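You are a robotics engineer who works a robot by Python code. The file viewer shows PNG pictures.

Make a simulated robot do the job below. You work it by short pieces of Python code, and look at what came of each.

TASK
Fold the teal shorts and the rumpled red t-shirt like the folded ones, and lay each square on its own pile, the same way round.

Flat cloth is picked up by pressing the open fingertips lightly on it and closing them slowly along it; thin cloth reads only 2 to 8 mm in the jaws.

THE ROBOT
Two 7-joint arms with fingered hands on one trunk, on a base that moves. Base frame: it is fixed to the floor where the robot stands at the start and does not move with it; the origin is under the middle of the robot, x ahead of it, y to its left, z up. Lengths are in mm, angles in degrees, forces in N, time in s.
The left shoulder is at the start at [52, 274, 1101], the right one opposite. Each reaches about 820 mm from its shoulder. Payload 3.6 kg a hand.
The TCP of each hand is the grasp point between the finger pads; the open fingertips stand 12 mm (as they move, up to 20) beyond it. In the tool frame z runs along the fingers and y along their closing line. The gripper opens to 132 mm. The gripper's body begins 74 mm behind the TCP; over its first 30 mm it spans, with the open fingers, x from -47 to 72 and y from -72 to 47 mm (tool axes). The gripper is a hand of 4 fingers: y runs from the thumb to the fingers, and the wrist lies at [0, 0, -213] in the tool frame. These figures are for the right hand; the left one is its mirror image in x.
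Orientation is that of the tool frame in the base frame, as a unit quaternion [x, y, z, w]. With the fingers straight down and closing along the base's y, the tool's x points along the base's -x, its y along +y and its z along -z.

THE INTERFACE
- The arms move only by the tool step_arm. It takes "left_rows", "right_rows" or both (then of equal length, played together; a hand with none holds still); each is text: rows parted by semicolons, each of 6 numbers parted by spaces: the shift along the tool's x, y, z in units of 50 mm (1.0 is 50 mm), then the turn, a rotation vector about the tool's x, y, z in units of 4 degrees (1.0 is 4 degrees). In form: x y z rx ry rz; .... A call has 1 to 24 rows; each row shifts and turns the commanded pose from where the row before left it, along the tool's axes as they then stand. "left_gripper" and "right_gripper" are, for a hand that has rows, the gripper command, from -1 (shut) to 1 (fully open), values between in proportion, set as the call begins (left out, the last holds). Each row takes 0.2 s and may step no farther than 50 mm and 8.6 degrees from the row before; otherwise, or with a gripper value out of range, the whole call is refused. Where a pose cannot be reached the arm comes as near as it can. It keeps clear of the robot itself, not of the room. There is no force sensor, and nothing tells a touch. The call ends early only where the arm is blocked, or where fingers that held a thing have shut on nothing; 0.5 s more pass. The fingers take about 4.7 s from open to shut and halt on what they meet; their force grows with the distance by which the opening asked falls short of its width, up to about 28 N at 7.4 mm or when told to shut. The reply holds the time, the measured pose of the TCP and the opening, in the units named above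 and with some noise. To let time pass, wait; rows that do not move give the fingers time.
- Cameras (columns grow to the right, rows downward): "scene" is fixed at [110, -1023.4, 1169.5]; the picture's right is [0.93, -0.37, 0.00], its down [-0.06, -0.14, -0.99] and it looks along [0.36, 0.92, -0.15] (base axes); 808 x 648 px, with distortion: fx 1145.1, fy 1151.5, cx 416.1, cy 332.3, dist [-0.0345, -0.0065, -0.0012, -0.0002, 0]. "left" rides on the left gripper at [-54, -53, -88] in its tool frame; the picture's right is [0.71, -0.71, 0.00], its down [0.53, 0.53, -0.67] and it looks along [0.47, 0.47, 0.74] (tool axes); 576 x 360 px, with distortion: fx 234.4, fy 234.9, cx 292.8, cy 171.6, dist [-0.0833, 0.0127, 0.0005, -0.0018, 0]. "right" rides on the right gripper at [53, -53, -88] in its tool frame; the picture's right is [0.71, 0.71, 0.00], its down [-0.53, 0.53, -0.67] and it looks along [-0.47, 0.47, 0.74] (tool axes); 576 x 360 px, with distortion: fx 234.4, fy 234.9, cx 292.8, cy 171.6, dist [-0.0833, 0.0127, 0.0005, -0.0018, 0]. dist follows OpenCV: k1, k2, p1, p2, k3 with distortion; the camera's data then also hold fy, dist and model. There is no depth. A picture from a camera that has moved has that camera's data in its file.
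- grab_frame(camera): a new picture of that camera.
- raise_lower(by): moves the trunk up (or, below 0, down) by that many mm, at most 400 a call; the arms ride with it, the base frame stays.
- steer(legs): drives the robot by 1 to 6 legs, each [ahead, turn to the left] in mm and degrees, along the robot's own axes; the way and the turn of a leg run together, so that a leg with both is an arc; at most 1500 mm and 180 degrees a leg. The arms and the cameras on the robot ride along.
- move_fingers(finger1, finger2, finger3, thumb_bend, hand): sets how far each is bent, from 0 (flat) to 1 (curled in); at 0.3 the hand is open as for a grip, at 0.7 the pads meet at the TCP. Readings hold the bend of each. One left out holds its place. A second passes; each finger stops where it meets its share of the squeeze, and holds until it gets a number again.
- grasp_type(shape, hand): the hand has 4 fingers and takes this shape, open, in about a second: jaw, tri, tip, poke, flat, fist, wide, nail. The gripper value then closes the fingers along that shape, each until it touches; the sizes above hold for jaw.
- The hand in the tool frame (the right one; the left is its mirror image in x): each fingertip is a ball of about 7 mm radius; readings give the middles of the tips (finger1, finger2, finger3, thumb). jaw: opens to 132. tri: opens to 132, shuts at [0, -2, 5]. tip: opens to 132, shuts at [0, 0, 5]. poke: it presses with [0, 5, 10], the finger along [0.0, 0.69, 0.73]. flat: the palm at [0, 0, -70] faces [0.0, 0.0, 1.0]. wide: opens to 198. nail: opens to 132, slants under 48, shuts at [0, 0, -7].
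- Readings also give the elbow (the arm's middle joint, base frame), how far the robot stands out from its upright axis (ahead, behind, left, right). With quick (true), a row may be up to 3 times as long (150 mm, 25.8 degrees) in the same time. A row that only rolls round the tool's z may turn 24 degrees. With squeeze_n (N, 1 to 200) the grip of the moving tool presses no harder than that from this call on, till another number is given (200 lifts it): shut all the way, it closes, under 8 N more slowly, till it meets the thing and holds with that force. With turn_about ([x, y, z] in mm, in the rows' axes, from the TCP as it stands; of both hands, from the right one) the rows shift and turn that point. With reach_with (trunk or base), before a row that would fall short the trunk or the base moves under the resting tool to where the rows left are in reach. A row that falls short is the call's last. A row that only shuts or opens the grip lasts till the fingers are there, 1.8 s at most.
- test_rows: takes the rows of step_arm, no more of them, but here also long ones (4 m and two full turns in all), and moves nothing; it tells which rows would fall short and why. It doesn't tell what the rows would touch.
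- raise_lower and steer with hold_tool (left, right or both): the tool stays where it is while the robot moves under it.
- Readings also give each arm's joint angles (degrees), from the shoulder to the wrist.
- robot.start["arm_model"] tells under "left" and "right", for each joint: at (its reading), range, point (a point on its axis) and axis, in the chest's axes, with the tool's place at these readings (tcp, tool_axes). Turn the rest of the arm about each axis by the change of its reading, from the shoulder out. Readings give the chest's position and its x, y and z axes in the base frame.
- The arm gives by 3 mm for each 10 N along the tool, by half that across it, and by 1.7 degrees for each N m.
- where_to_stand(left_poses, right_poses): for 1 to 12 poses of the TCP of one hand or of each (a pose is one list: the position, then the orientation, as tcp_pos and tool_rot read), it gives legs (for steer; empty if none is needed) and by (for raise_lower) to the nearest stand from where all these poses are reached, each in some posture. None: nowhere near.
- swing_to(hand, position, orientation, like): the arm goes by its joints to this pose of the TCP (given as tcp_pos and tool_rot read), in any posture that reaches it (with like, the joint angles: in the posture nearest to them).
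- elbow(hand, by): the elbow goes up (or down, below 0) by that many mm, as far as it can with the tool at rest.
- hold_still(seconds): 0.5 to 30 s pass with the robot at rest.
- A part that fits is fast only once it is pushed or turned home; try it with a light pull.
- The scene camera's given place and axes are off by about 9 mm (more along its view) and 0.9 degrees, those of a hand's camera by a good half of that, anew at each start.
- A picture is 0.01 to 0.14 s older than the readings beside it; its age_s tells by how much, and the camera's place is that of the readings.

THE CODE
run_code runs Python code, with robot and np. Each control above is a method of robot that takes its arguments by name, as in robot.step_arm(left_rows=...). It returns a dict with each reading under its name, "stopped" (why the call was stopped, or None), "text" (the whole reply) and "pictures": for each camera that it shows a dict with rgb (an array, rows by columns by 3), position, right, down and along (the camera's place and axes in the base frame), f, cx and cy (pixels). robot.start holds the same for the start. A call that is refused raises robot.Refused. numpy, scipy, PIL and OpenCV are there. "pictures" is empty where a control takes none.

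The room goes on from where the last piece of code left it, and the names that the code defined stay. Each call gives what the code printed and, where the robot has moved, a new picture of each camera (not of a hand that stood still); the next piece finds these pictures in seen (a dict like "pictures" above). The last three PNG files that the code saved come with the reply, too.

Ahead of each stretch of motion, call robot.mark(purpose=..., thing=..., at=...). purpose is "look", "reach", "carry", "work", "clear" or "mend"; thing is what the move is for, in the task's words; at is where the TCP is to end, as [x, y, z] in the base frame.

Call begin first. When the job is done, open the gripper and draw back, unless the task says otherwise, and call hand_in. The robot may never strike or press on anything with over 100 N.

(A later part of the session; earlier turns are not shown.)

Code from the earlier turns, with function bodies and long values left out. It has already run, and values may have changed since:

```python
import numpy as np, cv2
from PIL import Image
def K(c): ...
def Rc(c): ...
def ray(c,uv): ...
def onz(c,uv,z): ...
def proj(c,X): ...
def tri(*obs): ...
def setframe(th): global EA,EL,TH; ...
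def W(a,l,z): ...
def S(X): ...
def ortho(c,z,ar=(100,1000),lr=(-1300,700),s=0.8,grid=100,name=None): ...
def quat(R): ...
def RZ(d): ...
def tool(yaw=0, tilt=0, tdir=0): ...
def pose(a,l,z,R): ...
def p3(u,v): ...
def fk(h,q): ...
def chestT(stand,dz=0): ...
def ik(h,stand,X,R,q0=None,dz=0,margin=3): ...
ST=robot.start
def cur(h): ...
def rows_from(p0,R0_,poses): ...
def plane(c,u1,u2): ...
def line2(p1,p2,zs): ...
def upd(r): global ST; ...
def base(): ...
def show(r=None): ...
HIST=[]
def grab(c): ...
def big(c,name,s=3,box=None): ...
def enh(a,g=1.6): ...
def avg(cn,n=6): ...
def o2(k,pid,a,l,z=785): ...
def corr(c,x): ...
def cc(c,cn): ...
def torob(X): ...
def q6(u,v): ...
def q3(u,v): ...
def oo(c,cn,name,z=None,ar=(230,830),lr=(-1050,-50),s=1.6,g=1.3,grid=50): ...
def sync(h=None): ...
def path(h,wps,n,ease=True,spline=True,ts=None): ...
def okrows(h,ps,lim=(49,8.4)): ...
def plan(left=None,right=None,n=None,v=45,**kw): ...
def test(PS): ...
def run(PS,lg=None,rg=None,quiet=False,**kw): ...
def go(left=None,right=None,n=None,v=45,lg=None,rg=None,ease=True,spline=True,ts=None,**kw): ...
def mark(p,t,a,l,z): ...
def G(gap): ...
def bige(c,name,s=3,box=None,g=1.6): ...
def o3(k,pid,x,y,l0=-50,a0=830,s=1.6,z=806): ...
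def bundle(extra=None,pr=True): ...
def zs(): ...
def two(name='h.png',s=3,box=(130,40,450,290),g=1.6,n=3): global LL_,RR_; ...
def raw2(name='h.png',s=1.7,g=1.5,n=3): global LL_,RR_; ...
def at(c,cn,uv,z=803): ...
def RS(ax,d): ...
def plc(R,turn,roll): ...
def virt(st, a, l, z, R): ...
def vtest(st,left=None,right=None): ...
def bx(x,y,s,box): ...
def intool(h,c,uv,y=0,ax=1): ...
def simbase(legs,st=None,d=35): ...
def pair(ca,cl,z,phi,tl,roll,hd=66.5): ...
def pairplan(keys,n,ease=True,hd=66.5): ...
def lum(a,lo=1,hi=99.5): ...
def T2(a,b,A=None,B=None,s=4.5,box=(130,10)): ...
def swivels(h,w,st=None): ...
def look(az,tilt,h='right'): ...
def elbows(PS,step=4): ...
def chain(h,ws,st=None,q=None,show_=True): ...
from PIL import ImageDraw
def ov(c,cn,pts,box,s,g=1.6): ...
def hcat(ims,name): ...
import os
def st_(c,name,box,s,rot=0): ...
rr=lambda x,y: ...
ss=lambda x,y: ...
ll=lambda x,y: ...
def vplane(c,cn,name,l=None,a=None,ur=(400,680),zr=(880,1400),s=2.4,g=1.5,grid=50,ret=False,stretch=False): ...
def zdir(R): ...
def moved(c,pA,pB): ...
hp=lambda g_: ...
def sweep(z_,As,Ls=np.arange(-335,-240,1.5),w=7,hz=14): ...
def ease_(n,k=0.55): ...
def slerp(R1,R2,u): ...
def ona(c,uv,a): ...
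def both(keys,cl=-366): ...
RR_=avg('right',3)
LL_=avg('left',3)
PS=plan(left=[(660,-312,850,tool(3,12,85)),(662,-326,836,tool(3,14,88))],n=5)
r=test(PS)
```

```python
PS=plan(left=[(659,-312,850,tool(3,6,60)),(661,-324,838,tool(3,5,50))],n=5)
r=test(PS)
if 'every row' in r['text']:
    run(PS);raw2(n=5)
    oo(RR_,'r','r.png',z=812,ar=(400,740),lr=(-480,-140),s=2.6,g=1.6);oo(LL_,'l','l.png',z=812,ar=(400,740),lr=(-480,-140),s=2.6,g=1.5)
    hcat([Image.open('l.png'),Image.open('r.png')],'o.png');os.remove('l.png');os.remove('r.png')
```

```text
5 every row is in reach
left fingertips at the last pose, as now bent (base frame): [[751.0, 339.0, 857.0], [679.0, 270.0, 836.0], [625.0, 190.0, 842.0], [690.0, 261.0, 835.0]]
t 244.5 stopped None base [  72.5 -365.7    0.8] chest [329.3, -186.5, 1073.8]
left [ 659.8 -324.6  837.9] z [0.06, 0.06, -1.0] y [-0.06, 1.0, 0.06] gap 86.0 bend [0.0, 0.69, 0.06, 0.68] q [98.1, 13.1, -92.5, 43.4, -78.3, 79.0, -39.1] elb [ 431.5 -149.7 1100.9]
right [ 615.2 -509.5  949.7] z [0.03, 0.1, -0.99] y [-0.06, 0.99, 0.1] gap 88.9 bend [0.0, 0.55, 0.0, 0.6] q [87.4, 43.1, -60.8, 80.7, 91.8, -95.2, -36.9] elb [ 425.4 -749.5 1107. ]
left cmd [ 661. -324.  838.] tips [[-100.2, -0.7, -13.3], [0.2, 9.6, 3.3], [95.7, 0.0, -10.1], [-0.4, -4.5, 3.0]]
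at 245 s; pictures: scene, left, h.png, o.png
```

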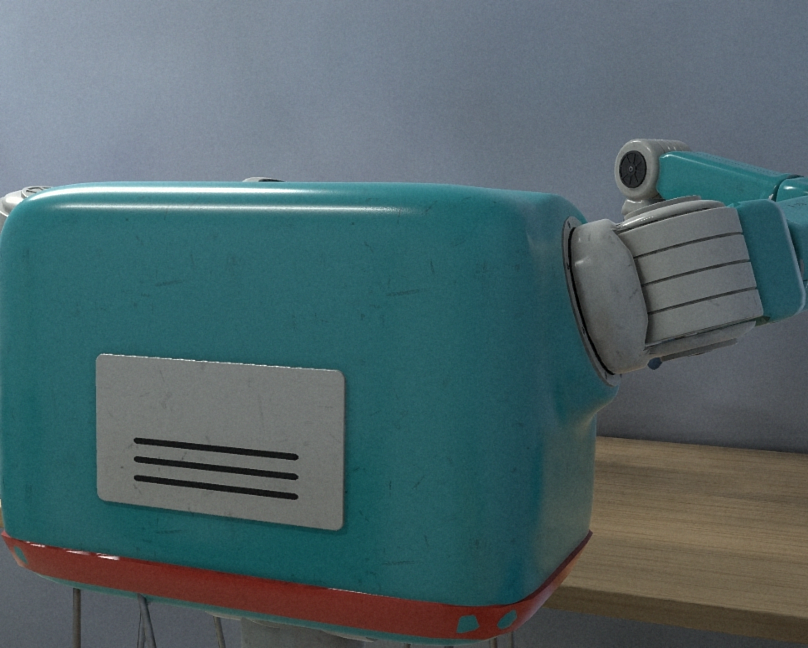

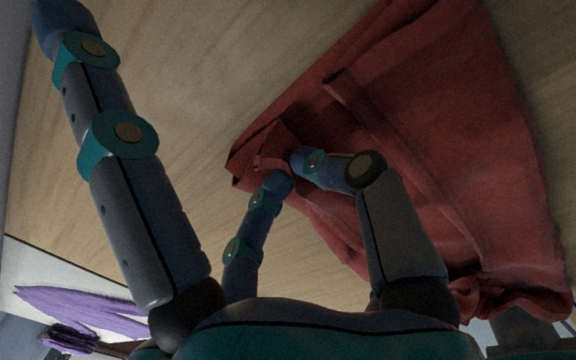

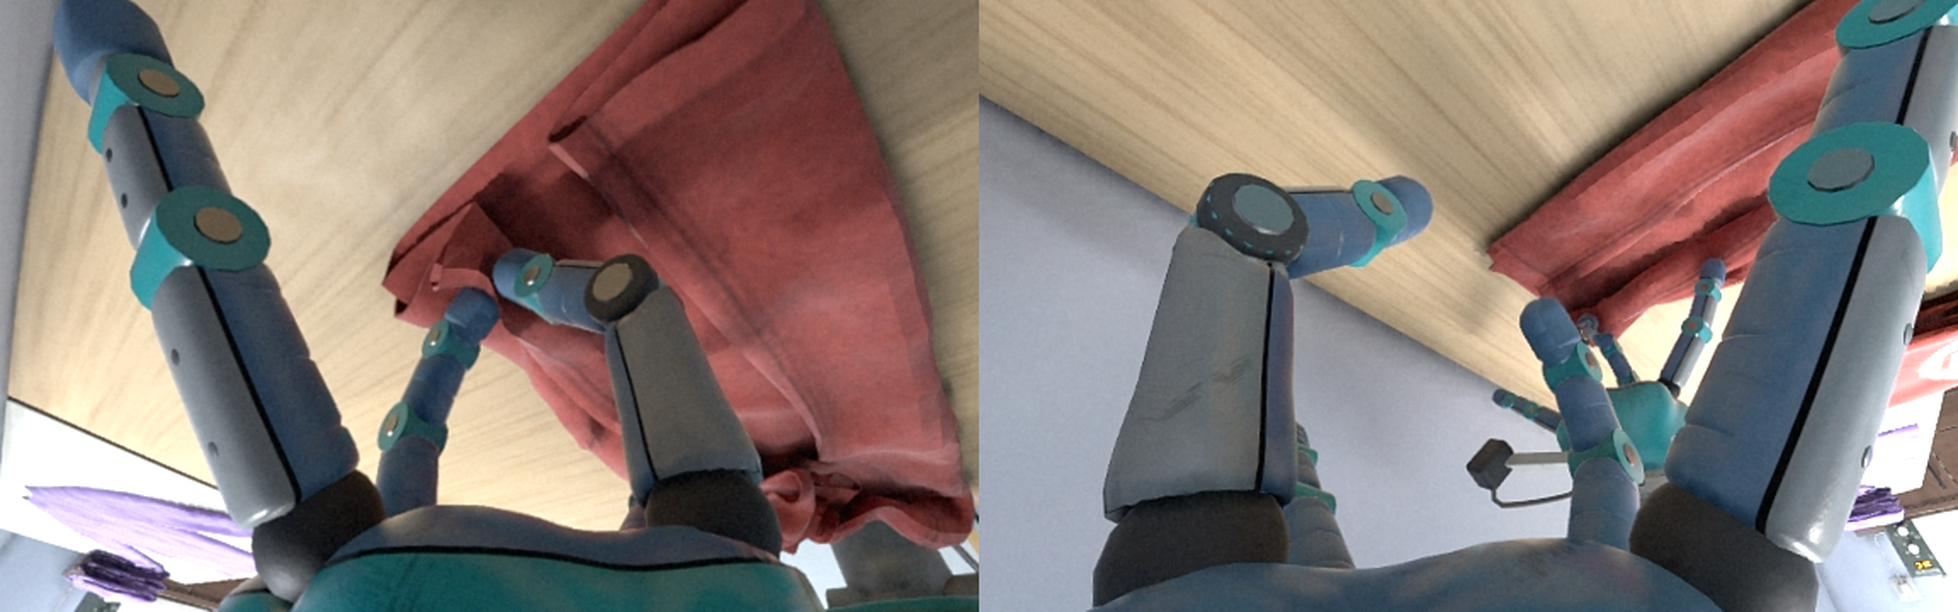

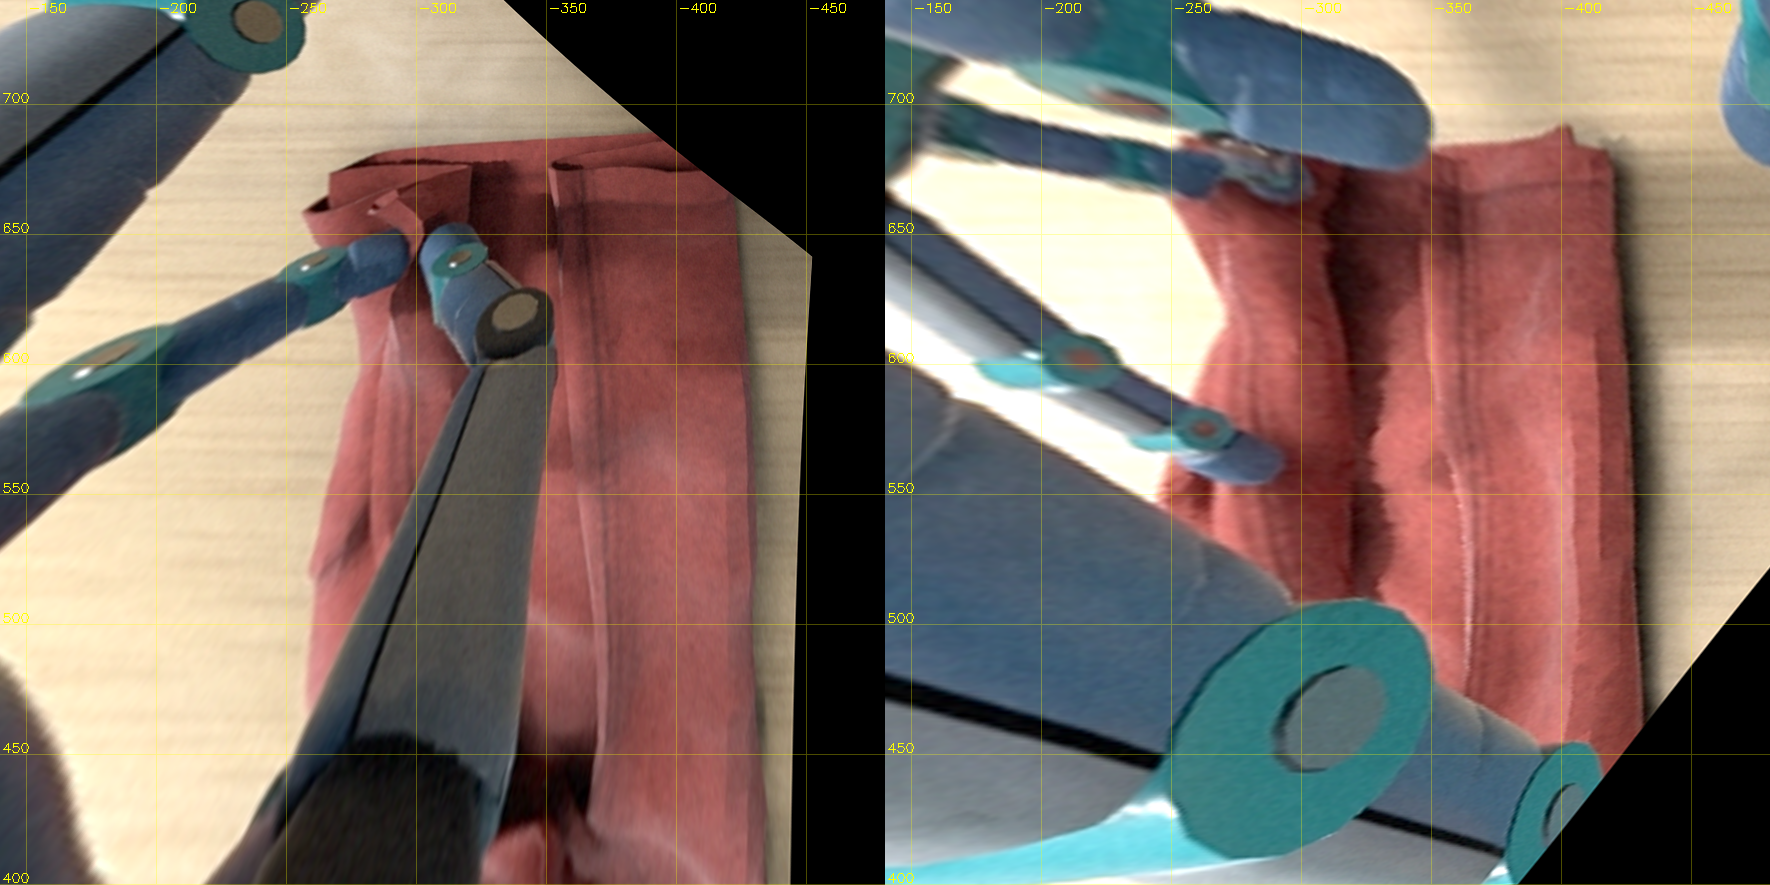

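```python
go(left=[(657,-300,828,tool(-8,4,20)),(656,-296,824,tool(-14,5,0))],n=5,quiet=True)
upd(robot.move_fingers(finger2=0.62,thumb_bend=0.45,hand='left'))
raw2(n=5)
oo(RR_,'r','r.png',z=812,ar=(400,740),lr=(-480,-140),s=2.6,g=1.6);oo(LL_,'l','l.png',z=812,ar=(400,740),lr=(-480,-140),s=2.6,g=1.5)
hcat([Image.open('l.png'),Image.open('r.png')],'o.png');os.remove('l.png');os.remove('r.png')
p,R=cur('left');print([S(p+R@np.array(t)) for t in ST['left_fingertips']])
```

```text
[array([ 751. , -322.1,  845.9]), array([ 660.8, -277.2,  819.3]), array([ 562.3, -273.5,  826. ]), array([ 644.3, -342.4,  818.2])]
at 247 s; pictures: scene, left, h.png, o.png
```

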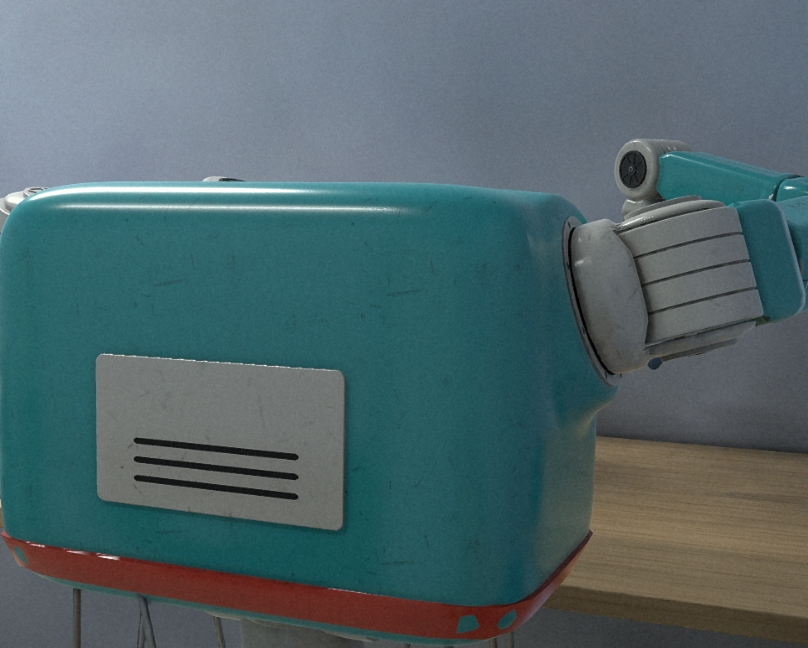

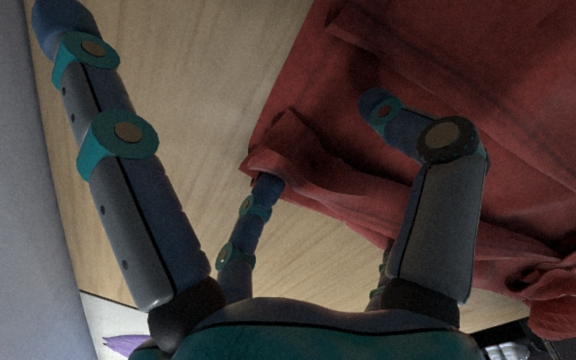

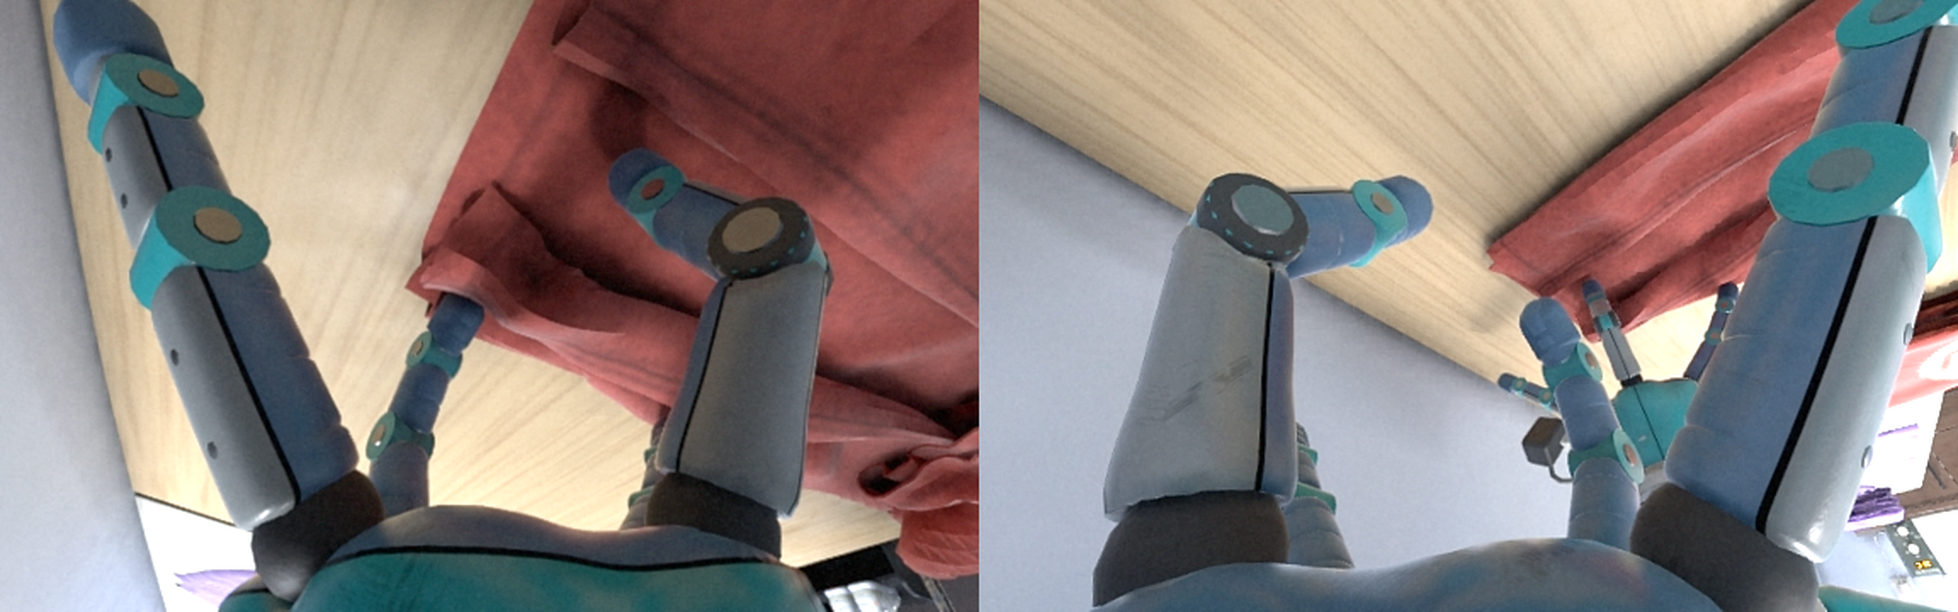

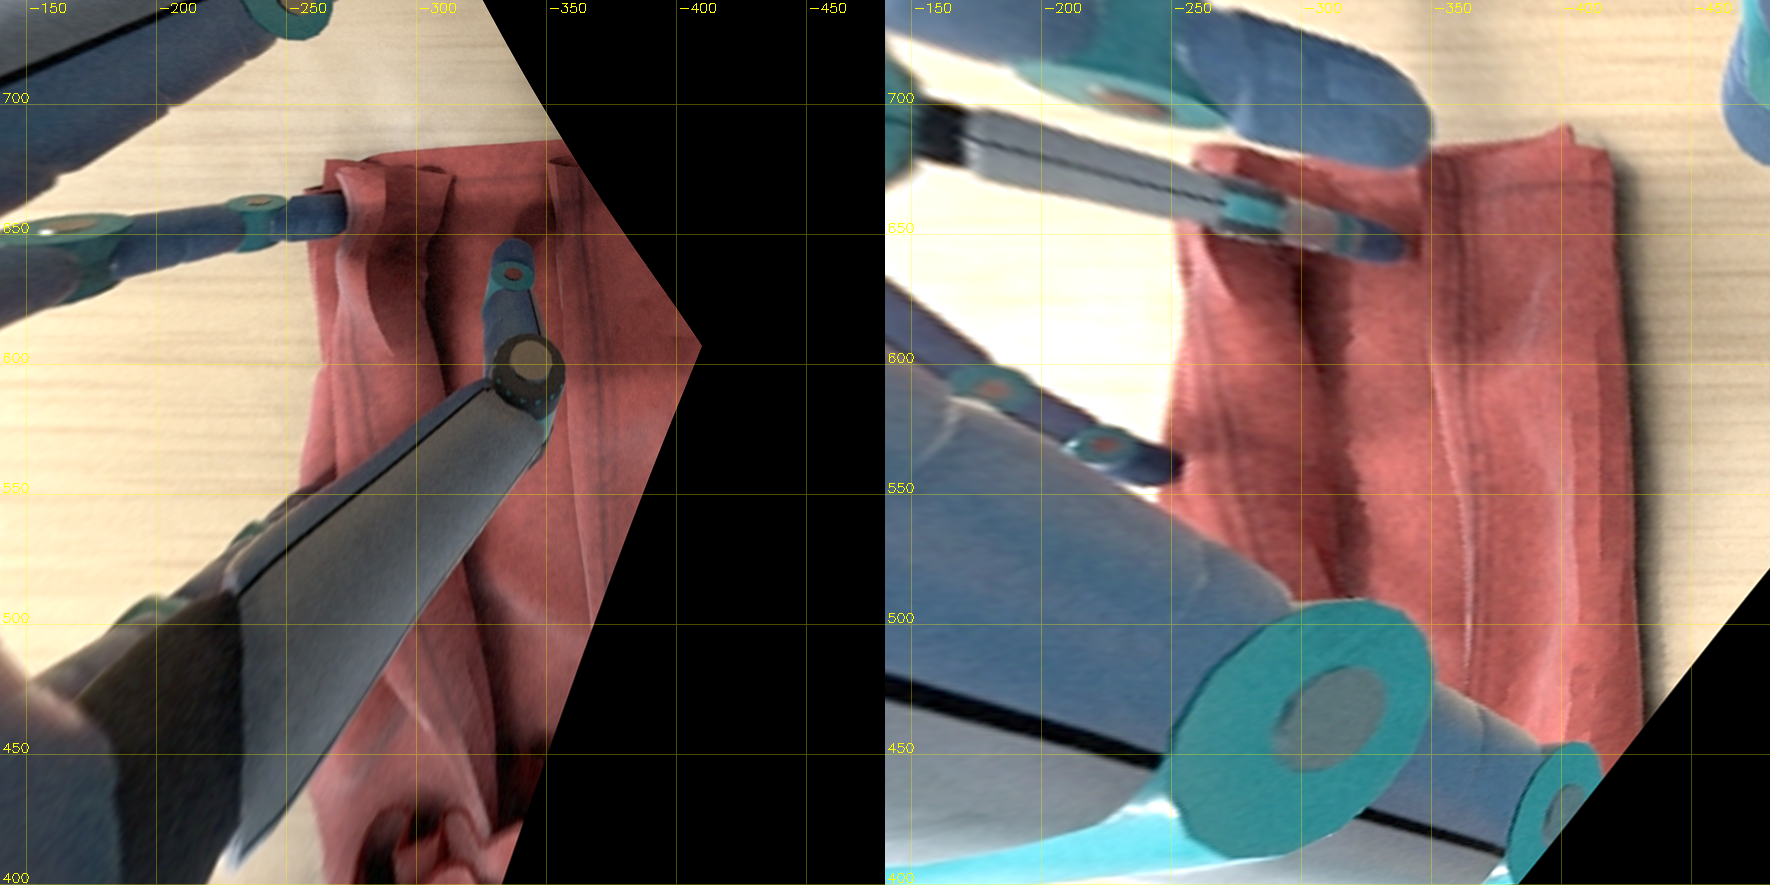

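```python
PS=plan(left=[(656,-302,831,tool(-14,13,-68)),(657,-330,832,tool(-10,16,-72)),(657,-356,831,tool(-8,16,-72)),(655,-358,865,tool(-4,14,-70)),(645,-310,940,tool(25,8,-60)),(640,-280,960,tool(50,6,-50))],n=18,ts=[.12,.3,.45,.58,.85,1])
r=test(PS)
if 'every row' in r['text']:
    mark('work','red t-shirt',657,-356,831)
    run(PS);raw2(n=5)
    oo(RR_,'r','r.png',z=812,ar=(240,740),lr=(-480,-140),s=2.4,g=1.6);oo(LL_,'l','l.png',z=812,ar=(240,740),lr=(-480,-140),s=2.4,g=1.6)
    hcat([Image.open('l.png'),Image.open('r.png')],'o.png');os.remove('l.png');os.remove('r.png')
```

```text
18 every row is in reach
left fingertips at the last pose, as now bent (base frame): [[626.0, 378.0, 971.0], [621.0, 276.0, 953.0], [651.0, 183.0, 972.0], [687.0, 284.0, 960.0]]
t 251.2 stopped None base [  72.5 -365.7    0.8] chest [329.6, -186.7, 1074.3]
left [ 640.2 -280.4  960.3] z [0.06, -0.08, -0.99] y [-0.76, 0.64, -0.1] gap 96.9 bend [0.0, 0.62, 0.06, 0.45] q [107.6, 33.9, -90.5, 65.8, -68.3, 79.6, 10.8] elb [ 421.6  -57.9 1187.2]
right [ 615.3 -509.8  949.6] z [0.03, 0.1, -0.99] y [-0.06, 0.99, 0.1] gap 88.9 bend [0.0, 0.55, 0.0, 0.6] q [87.2, 42.9, -60.5, 80.6, 91.5, -95.4, -37.0] elb [ 425.4 -749.5 1107. ]
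left cmd [ 640. -280.  960.] tips [[-100.2, -0.7, -13.3], [0.2, 20.3, 5.2], [95.7, 0.0, -10.1], [-0.5, -48.1, 5.4]]
at 251 s; pictures: scene, left, h.png, o.png
```

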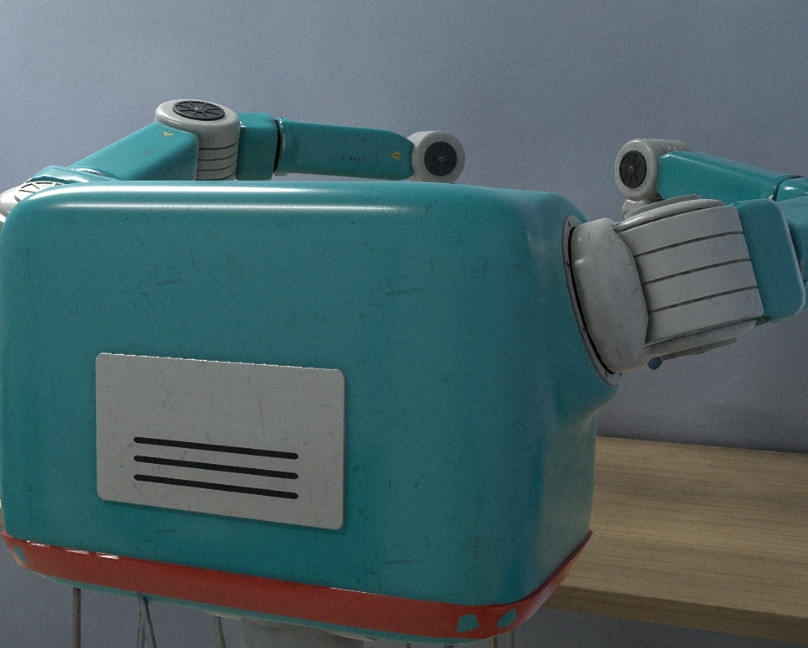

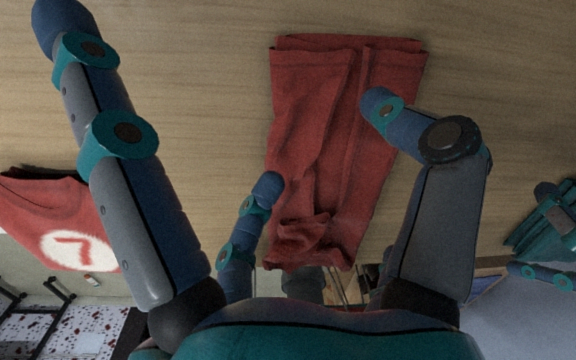

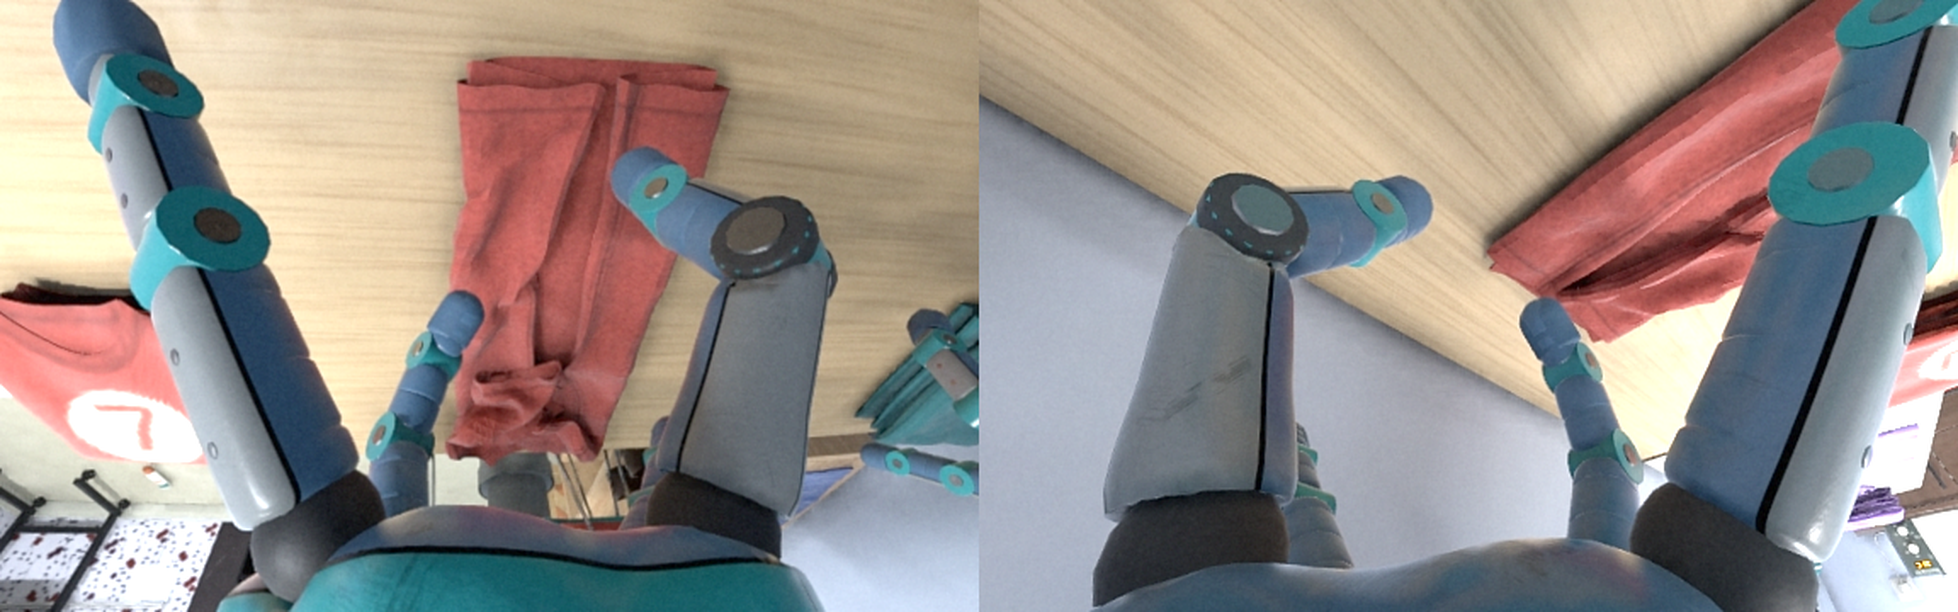

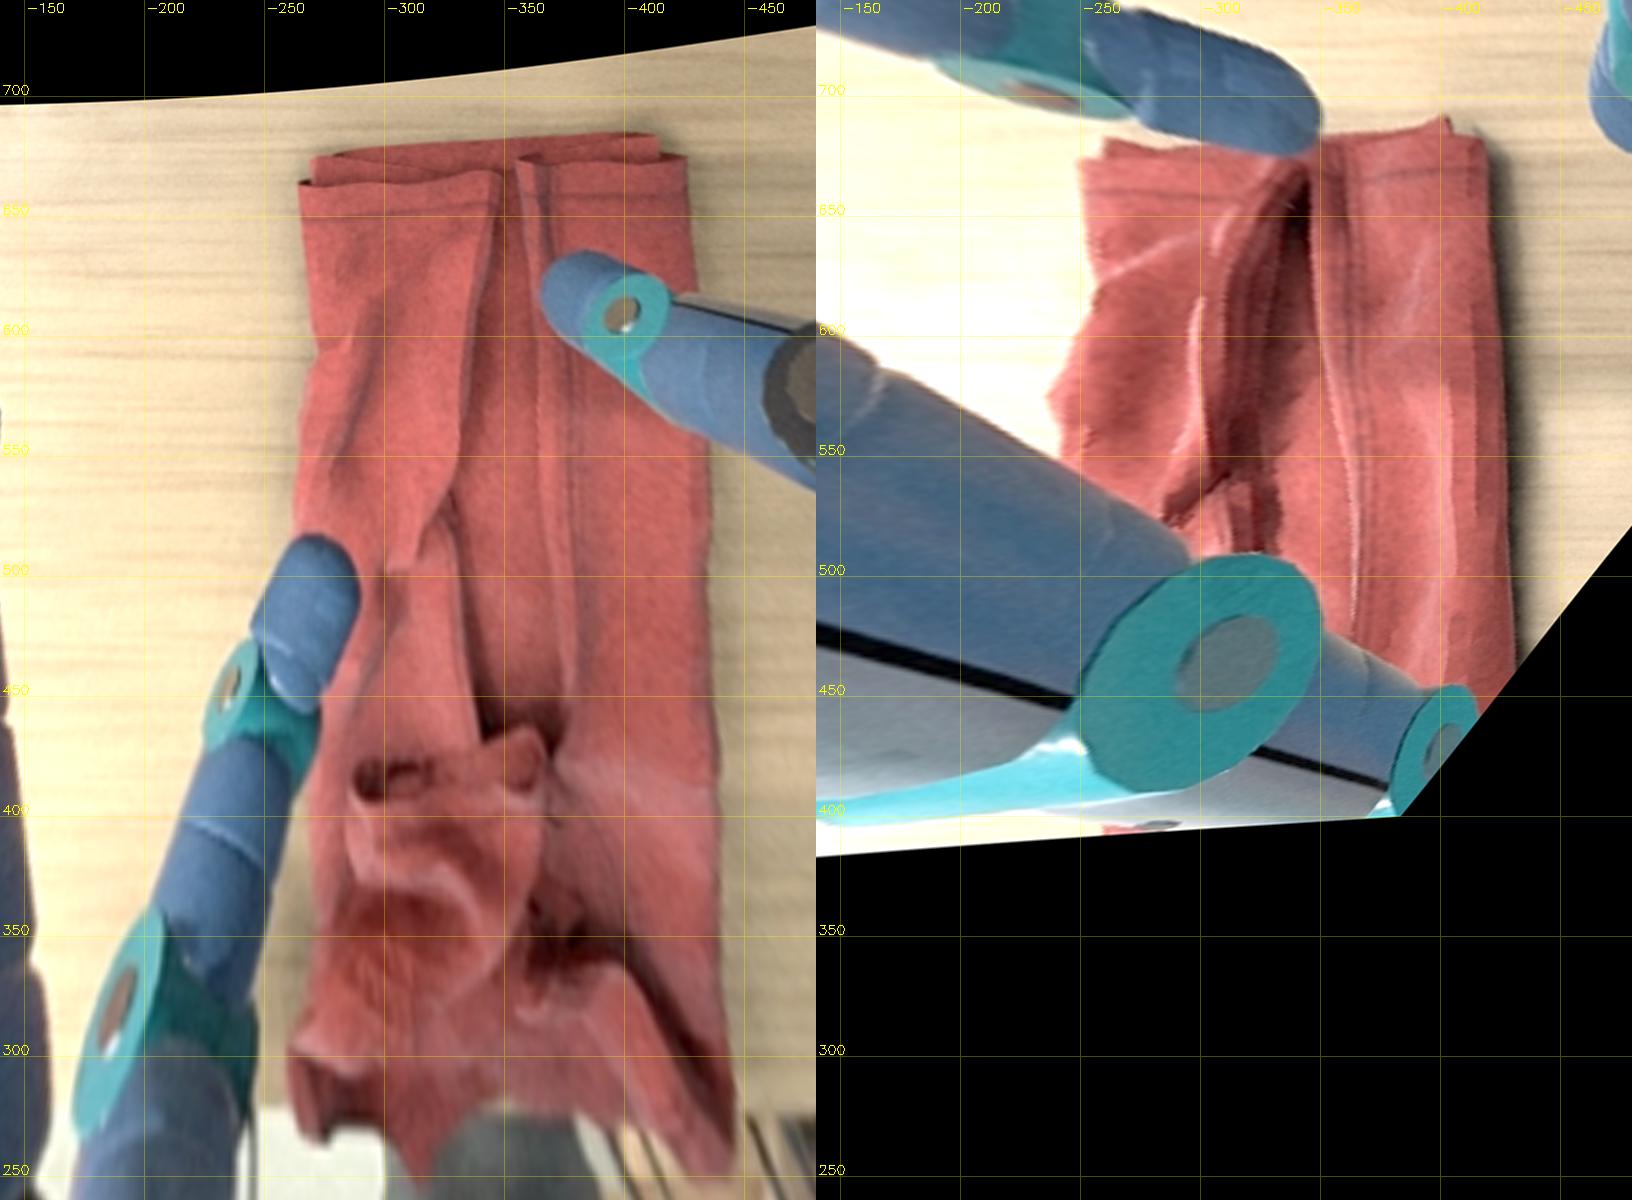

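```python
V3=dict(L=LL_,R=RR_)
P_=np.array([W(a,l,0) for a in (-400,-190) for l in (-570,-160)])
cand=[]
for i,(cn,c) in enumerate(HIST):
    if cn=='scene': continue
    try: uv=proj(cc(c,cn),P_)
    except Exception as e: continue
    ok=((uv[:,0]>20)&(uv[:,0]<556)&(uv[:,1]>0)&(uv[:,1]<300)).sum()
    if ok>=3: cand.append((i,cn,ok,S(c['position']).round().tolist()))
print(len(HIST));print(cand)
```

```text
155
[(6, 'left', np.int64(4), [554.0, -457.0, 1190.0]), (8, 'left', np.int64(4), [613.0, -331.0, 1190.0]), (32, 'right', np.int64(3), [472.0, -503.0, 932.0]), (33, 'left', np.int64(4), [613.0, -610.0, 930.0]), (34, 'right', np.int64(3), [459.0, -505.0, 881.0]), (35, 'left', np.int64(4), [593.0, -610.0, 880.0]), (36, 'right', np.int64(3), [459.0, -504.0, 880.0]), (37, 'left', np.int64(4), [593.0, -611.0, 879.0]), (38, 'right', np.int64(3), [459.0, -505.0, 951.0]), (39, 'left', np.int64(4), [593.0, -610.0, 949.0]), (42, 'left', np.int64(4), [612.0, -455.0, 1112.0]), (44, 'left', np.int64(4), [399.0, -693.0, 1112.0]), (54, 'left', np.int64(4), [635.0, -620.0, 1127.0]), (56, 'left', np.int64(4), [686.0, -83.0, 1127.0]), (57, 'left', np.int64(4), [686.0, -83.0, 1127.0]), (58, 'left', np.int64(4), [653.0, -96.0, 1021.0]), (62, 'left', np.int64(3), [460.0, -157.0, 994.0]), (63, 'left', np.int64(3), [464.0, -157.0, 917.0]), (64, 'left', np.int64(3), [464.0, -157.0, 916.0]), (78, 'left', np.int64(3), [493.0, -196.0, 1424.0]), (80, 'left', np.int64(3), [493.0, -196.0, 1424.0]), (84, 'left', np.int64(3), [493.0, -196.0, 1424.0]), (87, 'left', np.int64(3), [493.0, -196.0, 1424.0]), (90, 'left', np.int64(3), [493.0, -196.0, 1424.0]), (93, 'left', np.int64(3), [493.0, -196.0, 1424.0]), (144, 'left', np.int64(4), [632.0, -247.0, 1076.0]), (145, 'left', np.int64(4), [703.0, -223.0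, 902.0]), (146, 'left', np.int64(4), [703.0, -222.0, 900.0]), (148, 'left', np.int64(4), [702.0, -368.0, 914.0]), (150, 'left', np.int64(4), [711.0, -380.0, 924.0]), (152, 'left', np.int64(4), [686.0, -361.0, 914.0]), (154, 'left', np.int64(4), [709.0, -266.0, 1051.0])]
at 251 s; pictures: none, as the robot has not moved
```

```python
ims=[]
for i in (6,44,56):
    cn,c=HIST[i];cq=cc(c,cn);im=Image.fromarray(enh(c['rgb'],1.4)).resize((1152,720),Image.LANCZOS);d=ImageDraw.Draw(im)
    for z_,col in ((0,'yellow'),(300,'lime')):
        Q=[W(a,l,z_) for a,l in [(x,-570) for x in np.linspace(-190,-400,8)]+[(-400,y) for y in np.linspace(-570,-160,8)]+[(x,-160) for x in np.linspace(-400,-190,8)]]
        d.line([tuple(u*2) for u in proj(cq,Q)],fill=col,width=2)
    im.save(f'f{i}.png')
```

```text
at 251 s; pictures: f6.png, f44.png, f56.png
```

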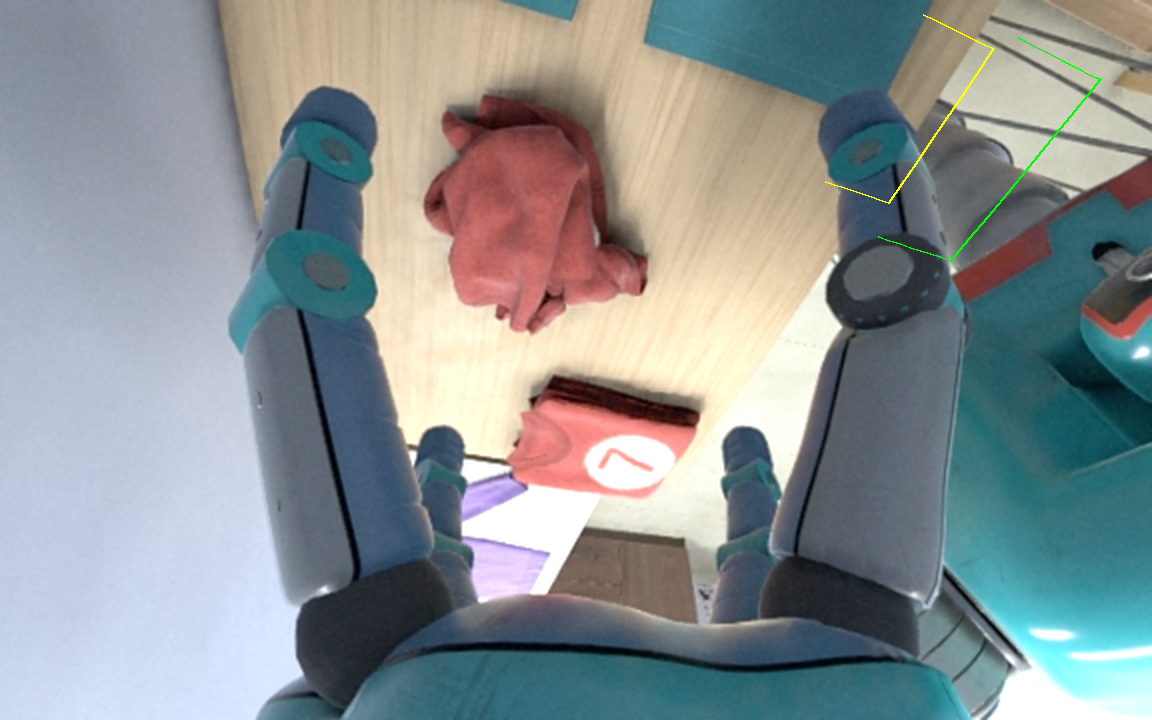

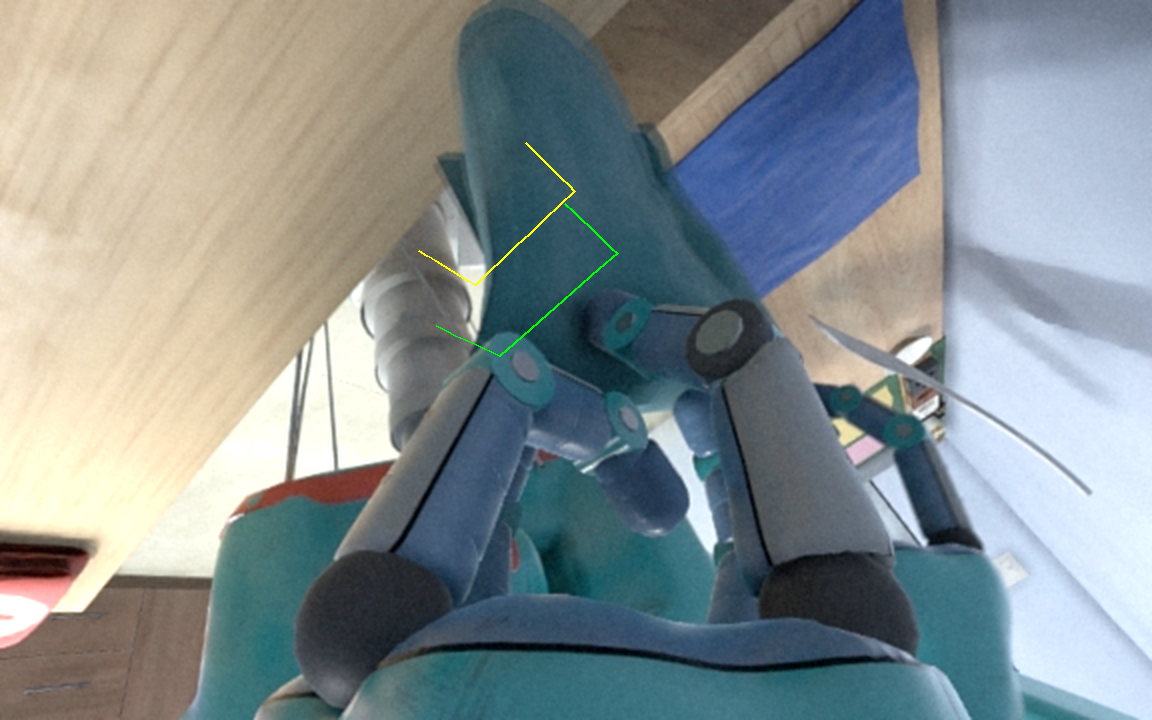

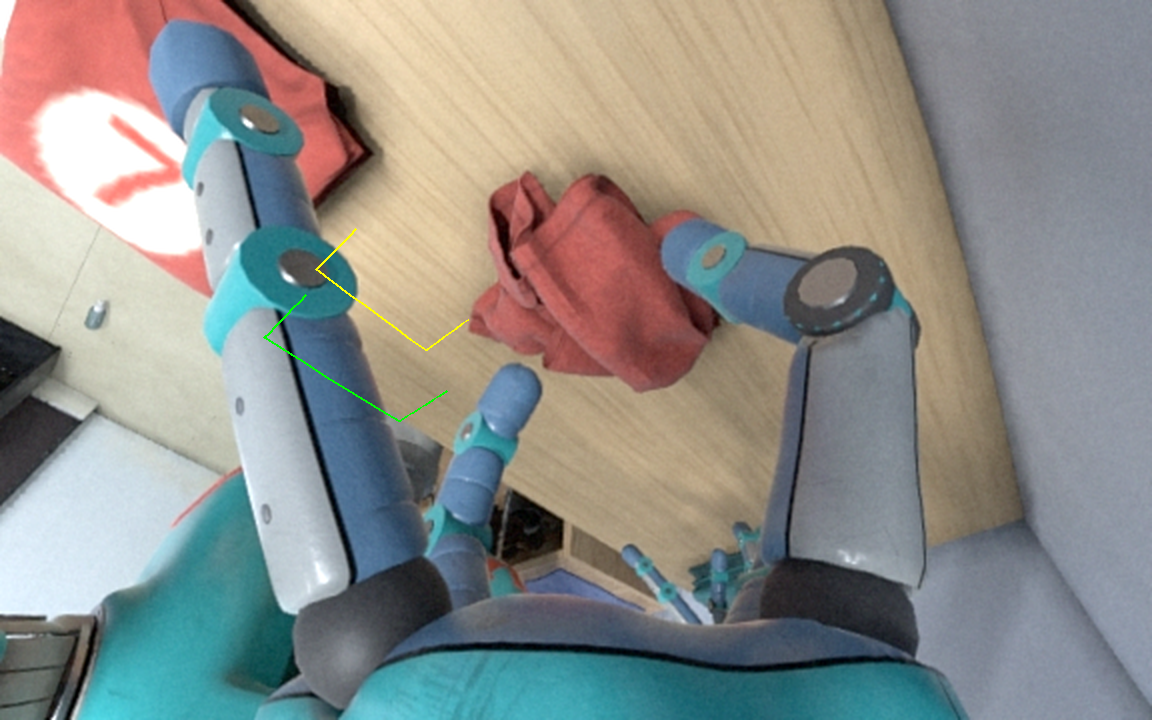

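```python
print('bottle',at(V3['L'],'l',(90,282),30).round())
print(simbase([[-160,0]]))
st1=simbase([[-160,0]])[0]
for legs in ([[170,30]],[[170,35]],[[190,35]],[[60,25],[120,8]],[[70,30],[110,5]],[[90,32],[90,0]]):
    print(legs,simbase(legs,st1))
def TL(tw,out=8): return RS('l',-tw)@RS('a',-out)@tool(90,0,0)   # left: tw = lean toward the wall, out = wrist outward
def TR(tw,out=8): return RS('l',-tw)@RS('a',out)@tool(0,0,0)
print(zdir(TL(20)).round(2),zdir(TR(20)).round(2))
qL=chain('left',[(665,-290,812,TL(0)),(620,-291,930,TL(10)),(560,-292,990,TL(15))])
qR=chain('right',[(672,-400,812,TR(0)),(625,-401,930,TR(10)),(565,-402,990,TR(15))])
chain('left',[(400,-293,990,TL(20)),(275,-295,840,TL(22)),(245,-295,812,TL(22)),(330,-295,1000,TL(10))],st=st1,q=qL)
chain('right',[(400,-403,990,TR(20)),(275,-405,840,TR(22)),(245,-405,812,TR(22)),(330,-405,1000,TR(10))],st=st1,q=qR)
```

```text
bottle [-1379.  1258.    30.]
((-87, -368, np.float64(0.8)), 'rack', 100, 'shelf', 38)
[[170, 30]] ((80, -340, np.float64(30.8)), 'rack', 27, 'shelf', 7)
[[170, 35]] ((79, -335, np.float64(35.8)), 'rack', 21, 'shelf', 5)
[[190, 35]] ((97, -329, np.float64(35.8)), 'rack', 25, 'shelf', -14)
[[60, 25], [120, 8]] ((81, -314, np.float64(33.8)), 'rack', 10, 'shelf', 4)
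[[70, 30], [110, 5]] ((78, -309, np.float64(35.8)), 'rack', 0, 'shelf', 5)
[[90, 32], [90, 0]] ((79, -312, np.float64(32.8)), 'rack', 2, 'shelf', 6)
[ 0.3 -0.1 -0.9] [ 0.3  0.1 -0.9]
   l [ 665 -290  812] err 0 [ 94.  22. -96.  49. -67.  69.  40.] elb [ 438.  -94. 1092.] wr [ 665. -260. 1023.]
   l [ 620 -291  930] err 0 [109.  38. -96.  82. -73.  65.  60.] elb [ 417.  -31. 1194.] wr [ 583. -261. 1138.]
   l [ 560 -292  990] err 0 [118.  47. -95. 100. -75.  65.  74.] elb [ 387.   -4. 1246.] wr [ 505. -262. 1194.]
   r [ 672 -400  812] err 0 [ 85.  14. -67.  40.  85. -82. -49.] elb [ 440. -601. 1043.] wr [ 672. -430. 1023.]
   r [ 625 -401  930] err 0 [ 90.  30. -64.  78.  82. -87. -25.] elb [ 444. -678. 1096.] wr [ 588. -431. 1138.]
   r [ 565 -402  990] err 0 [ 93.  37. -60.  96.  84. -92. -12.] elb [ 438. -704. 1128.] wr [ 510. -432. 1194.]
   l [ 400 -293  990] err 0 [119.  48. -96. 105. -81.  62.  79.] elb [ 222.   -2. 1252.] wr [ 328. -263. 1188.]
   l [ 275 -295  840] err 0 [ 107.   39. -103.  133. -119.   63.  123.] elb [ 259.  -24. 1182.] wr [ 196. -265. 1036.]
   l [ 245 -295  812] err 0 [ 103.   35. -105.  136. -127.   67.  131.] elb [ 268.  -38. 1155.] wr [ 166. -265. 1008.]
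   l [ 330 -295 1000] err 0 [115.  50. -86. 111. -74.  72.  83.] elb [ 223.   13. 1240.] wr [ 293. -265. 1208.]
   r [ 400 -403  990] err 0 [ 93.  38. -61. 102.  79. -91.  -8.] elb [ 277. -711. 1129.] wr [ 328. -433. 1188.]
   r [ 275 -405  840] err 0 [ 79.  33. -75. 129.  56. -91.  19.] elb [ 274. -713. 1036.] wr [ 196. -435. 1036.]
   r [ 245 -405  812] err 0 [ 76.  30. -80. 132.  50. -93.  24.] elb [ 271. -704. 1012.] wr [ 166. -435. 1008.]
   r [ 330 -405 1000] err 0 [ 92.  37. -55. 108.  89. -98.  -0.] elb [ 278. -711. 1123.] wr [ 293. -435. 1208.]
at 251 s; pictures: none, as the robot has not moved
```

```python
PS=plan(left=[(655,-280,920,RS('a',-6)@tool(75,0,0)),(665,-290,850,TL(0))],right=[(655,-450,920,RS('a',8)@tool(1,0,0)),(672,-400,850,TR(0))],n=11)
r=test(PS)
if 'every row' in r['text']:
    mark('reach','red t-shirt',672,-400,812)
    upd(robot.move_fingers(finger1=0.0,finger3=1.0,finger2=0.58,thumb_bend=0.58,hand='left'))
    upd(robot.move_fingers(finger1=0.58,finger3=0.58,finger2=1.0,thumb_bend=0.0,hand='right'))
    run(PS);raw2(n=5)
    oo(RR_,'r','r.png',z=808,ar=(580,740),lr=(-480,-220),s=3.6,g=1.6,grid=20);oo(LL_,'l','l.png',z=808,ar=(580,740),lr=(-480,-220),s=3.6,g=1.6,grid=20)
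    hcat([Image.open('l.png'),Image.open('r.png')],'o.png');os.remove('l.png');os.remove('r.png')
```

```text
11 every row is in reach
left fingertips at the last pose, as now bent (base frame): [[591.0, 359.0, 849.0], [652.0, 275.0, 845.0], [733.0, 226.0, 874.0], [698.0, 325.0, 845.0]]
right fingertips at the last pose, as now bent (base frame): [[683.0, 147.0, 863.0], [726.0, 243.0, 849.0], [817.0, 292.0, 861.0], [766.0, 206.0, 842.0]]
t 256.5 stopped None base [  72.5 -365.7    0.8] chest [329.7, -186.7, 1074.1]
left [ 664.7 -291.2  849.4] z [-0.0, -0.14, -0.99] y [-1.0, 0.0, 0.0] gap 90.2 bend [0.0, 0.57, 1.0, 0.57] q [97.5, 24.3, -94.4, 50.8, -65.7, 72.4, 40.7] elb [ 436.7  -90.4 1114.7]
right [ 671.5 -400.   850. ] z [-0.0, 0.14, -0.99] y [-0.0, 0.99, 0.14] gap 92.5 bend [0.57, 1.0, 0.57, 0.13] q [88.5, 15.0, -65.6, 40.7, 86.8, -85.1, -47.7] elb [ 439.  -603.4 1065. ]
left cmd [ 665. -290.  850.] tips [[-100.2, -0.7, -13.3], [-0.2, 27.9, 5.2], [-17.2, 0.6, -39.3], [0.4, -27.8, 5.5]]
right cmd [ 672. -400.  850.] tips [[28.4, -0.2, 5.2], [-0.2, -18.4, -39.2], [-28.0, 0.0, 5.4], [0.2, -102.2, -14.7]]
at 256 s; pictures: scene, right, left, h.png, o.png
```

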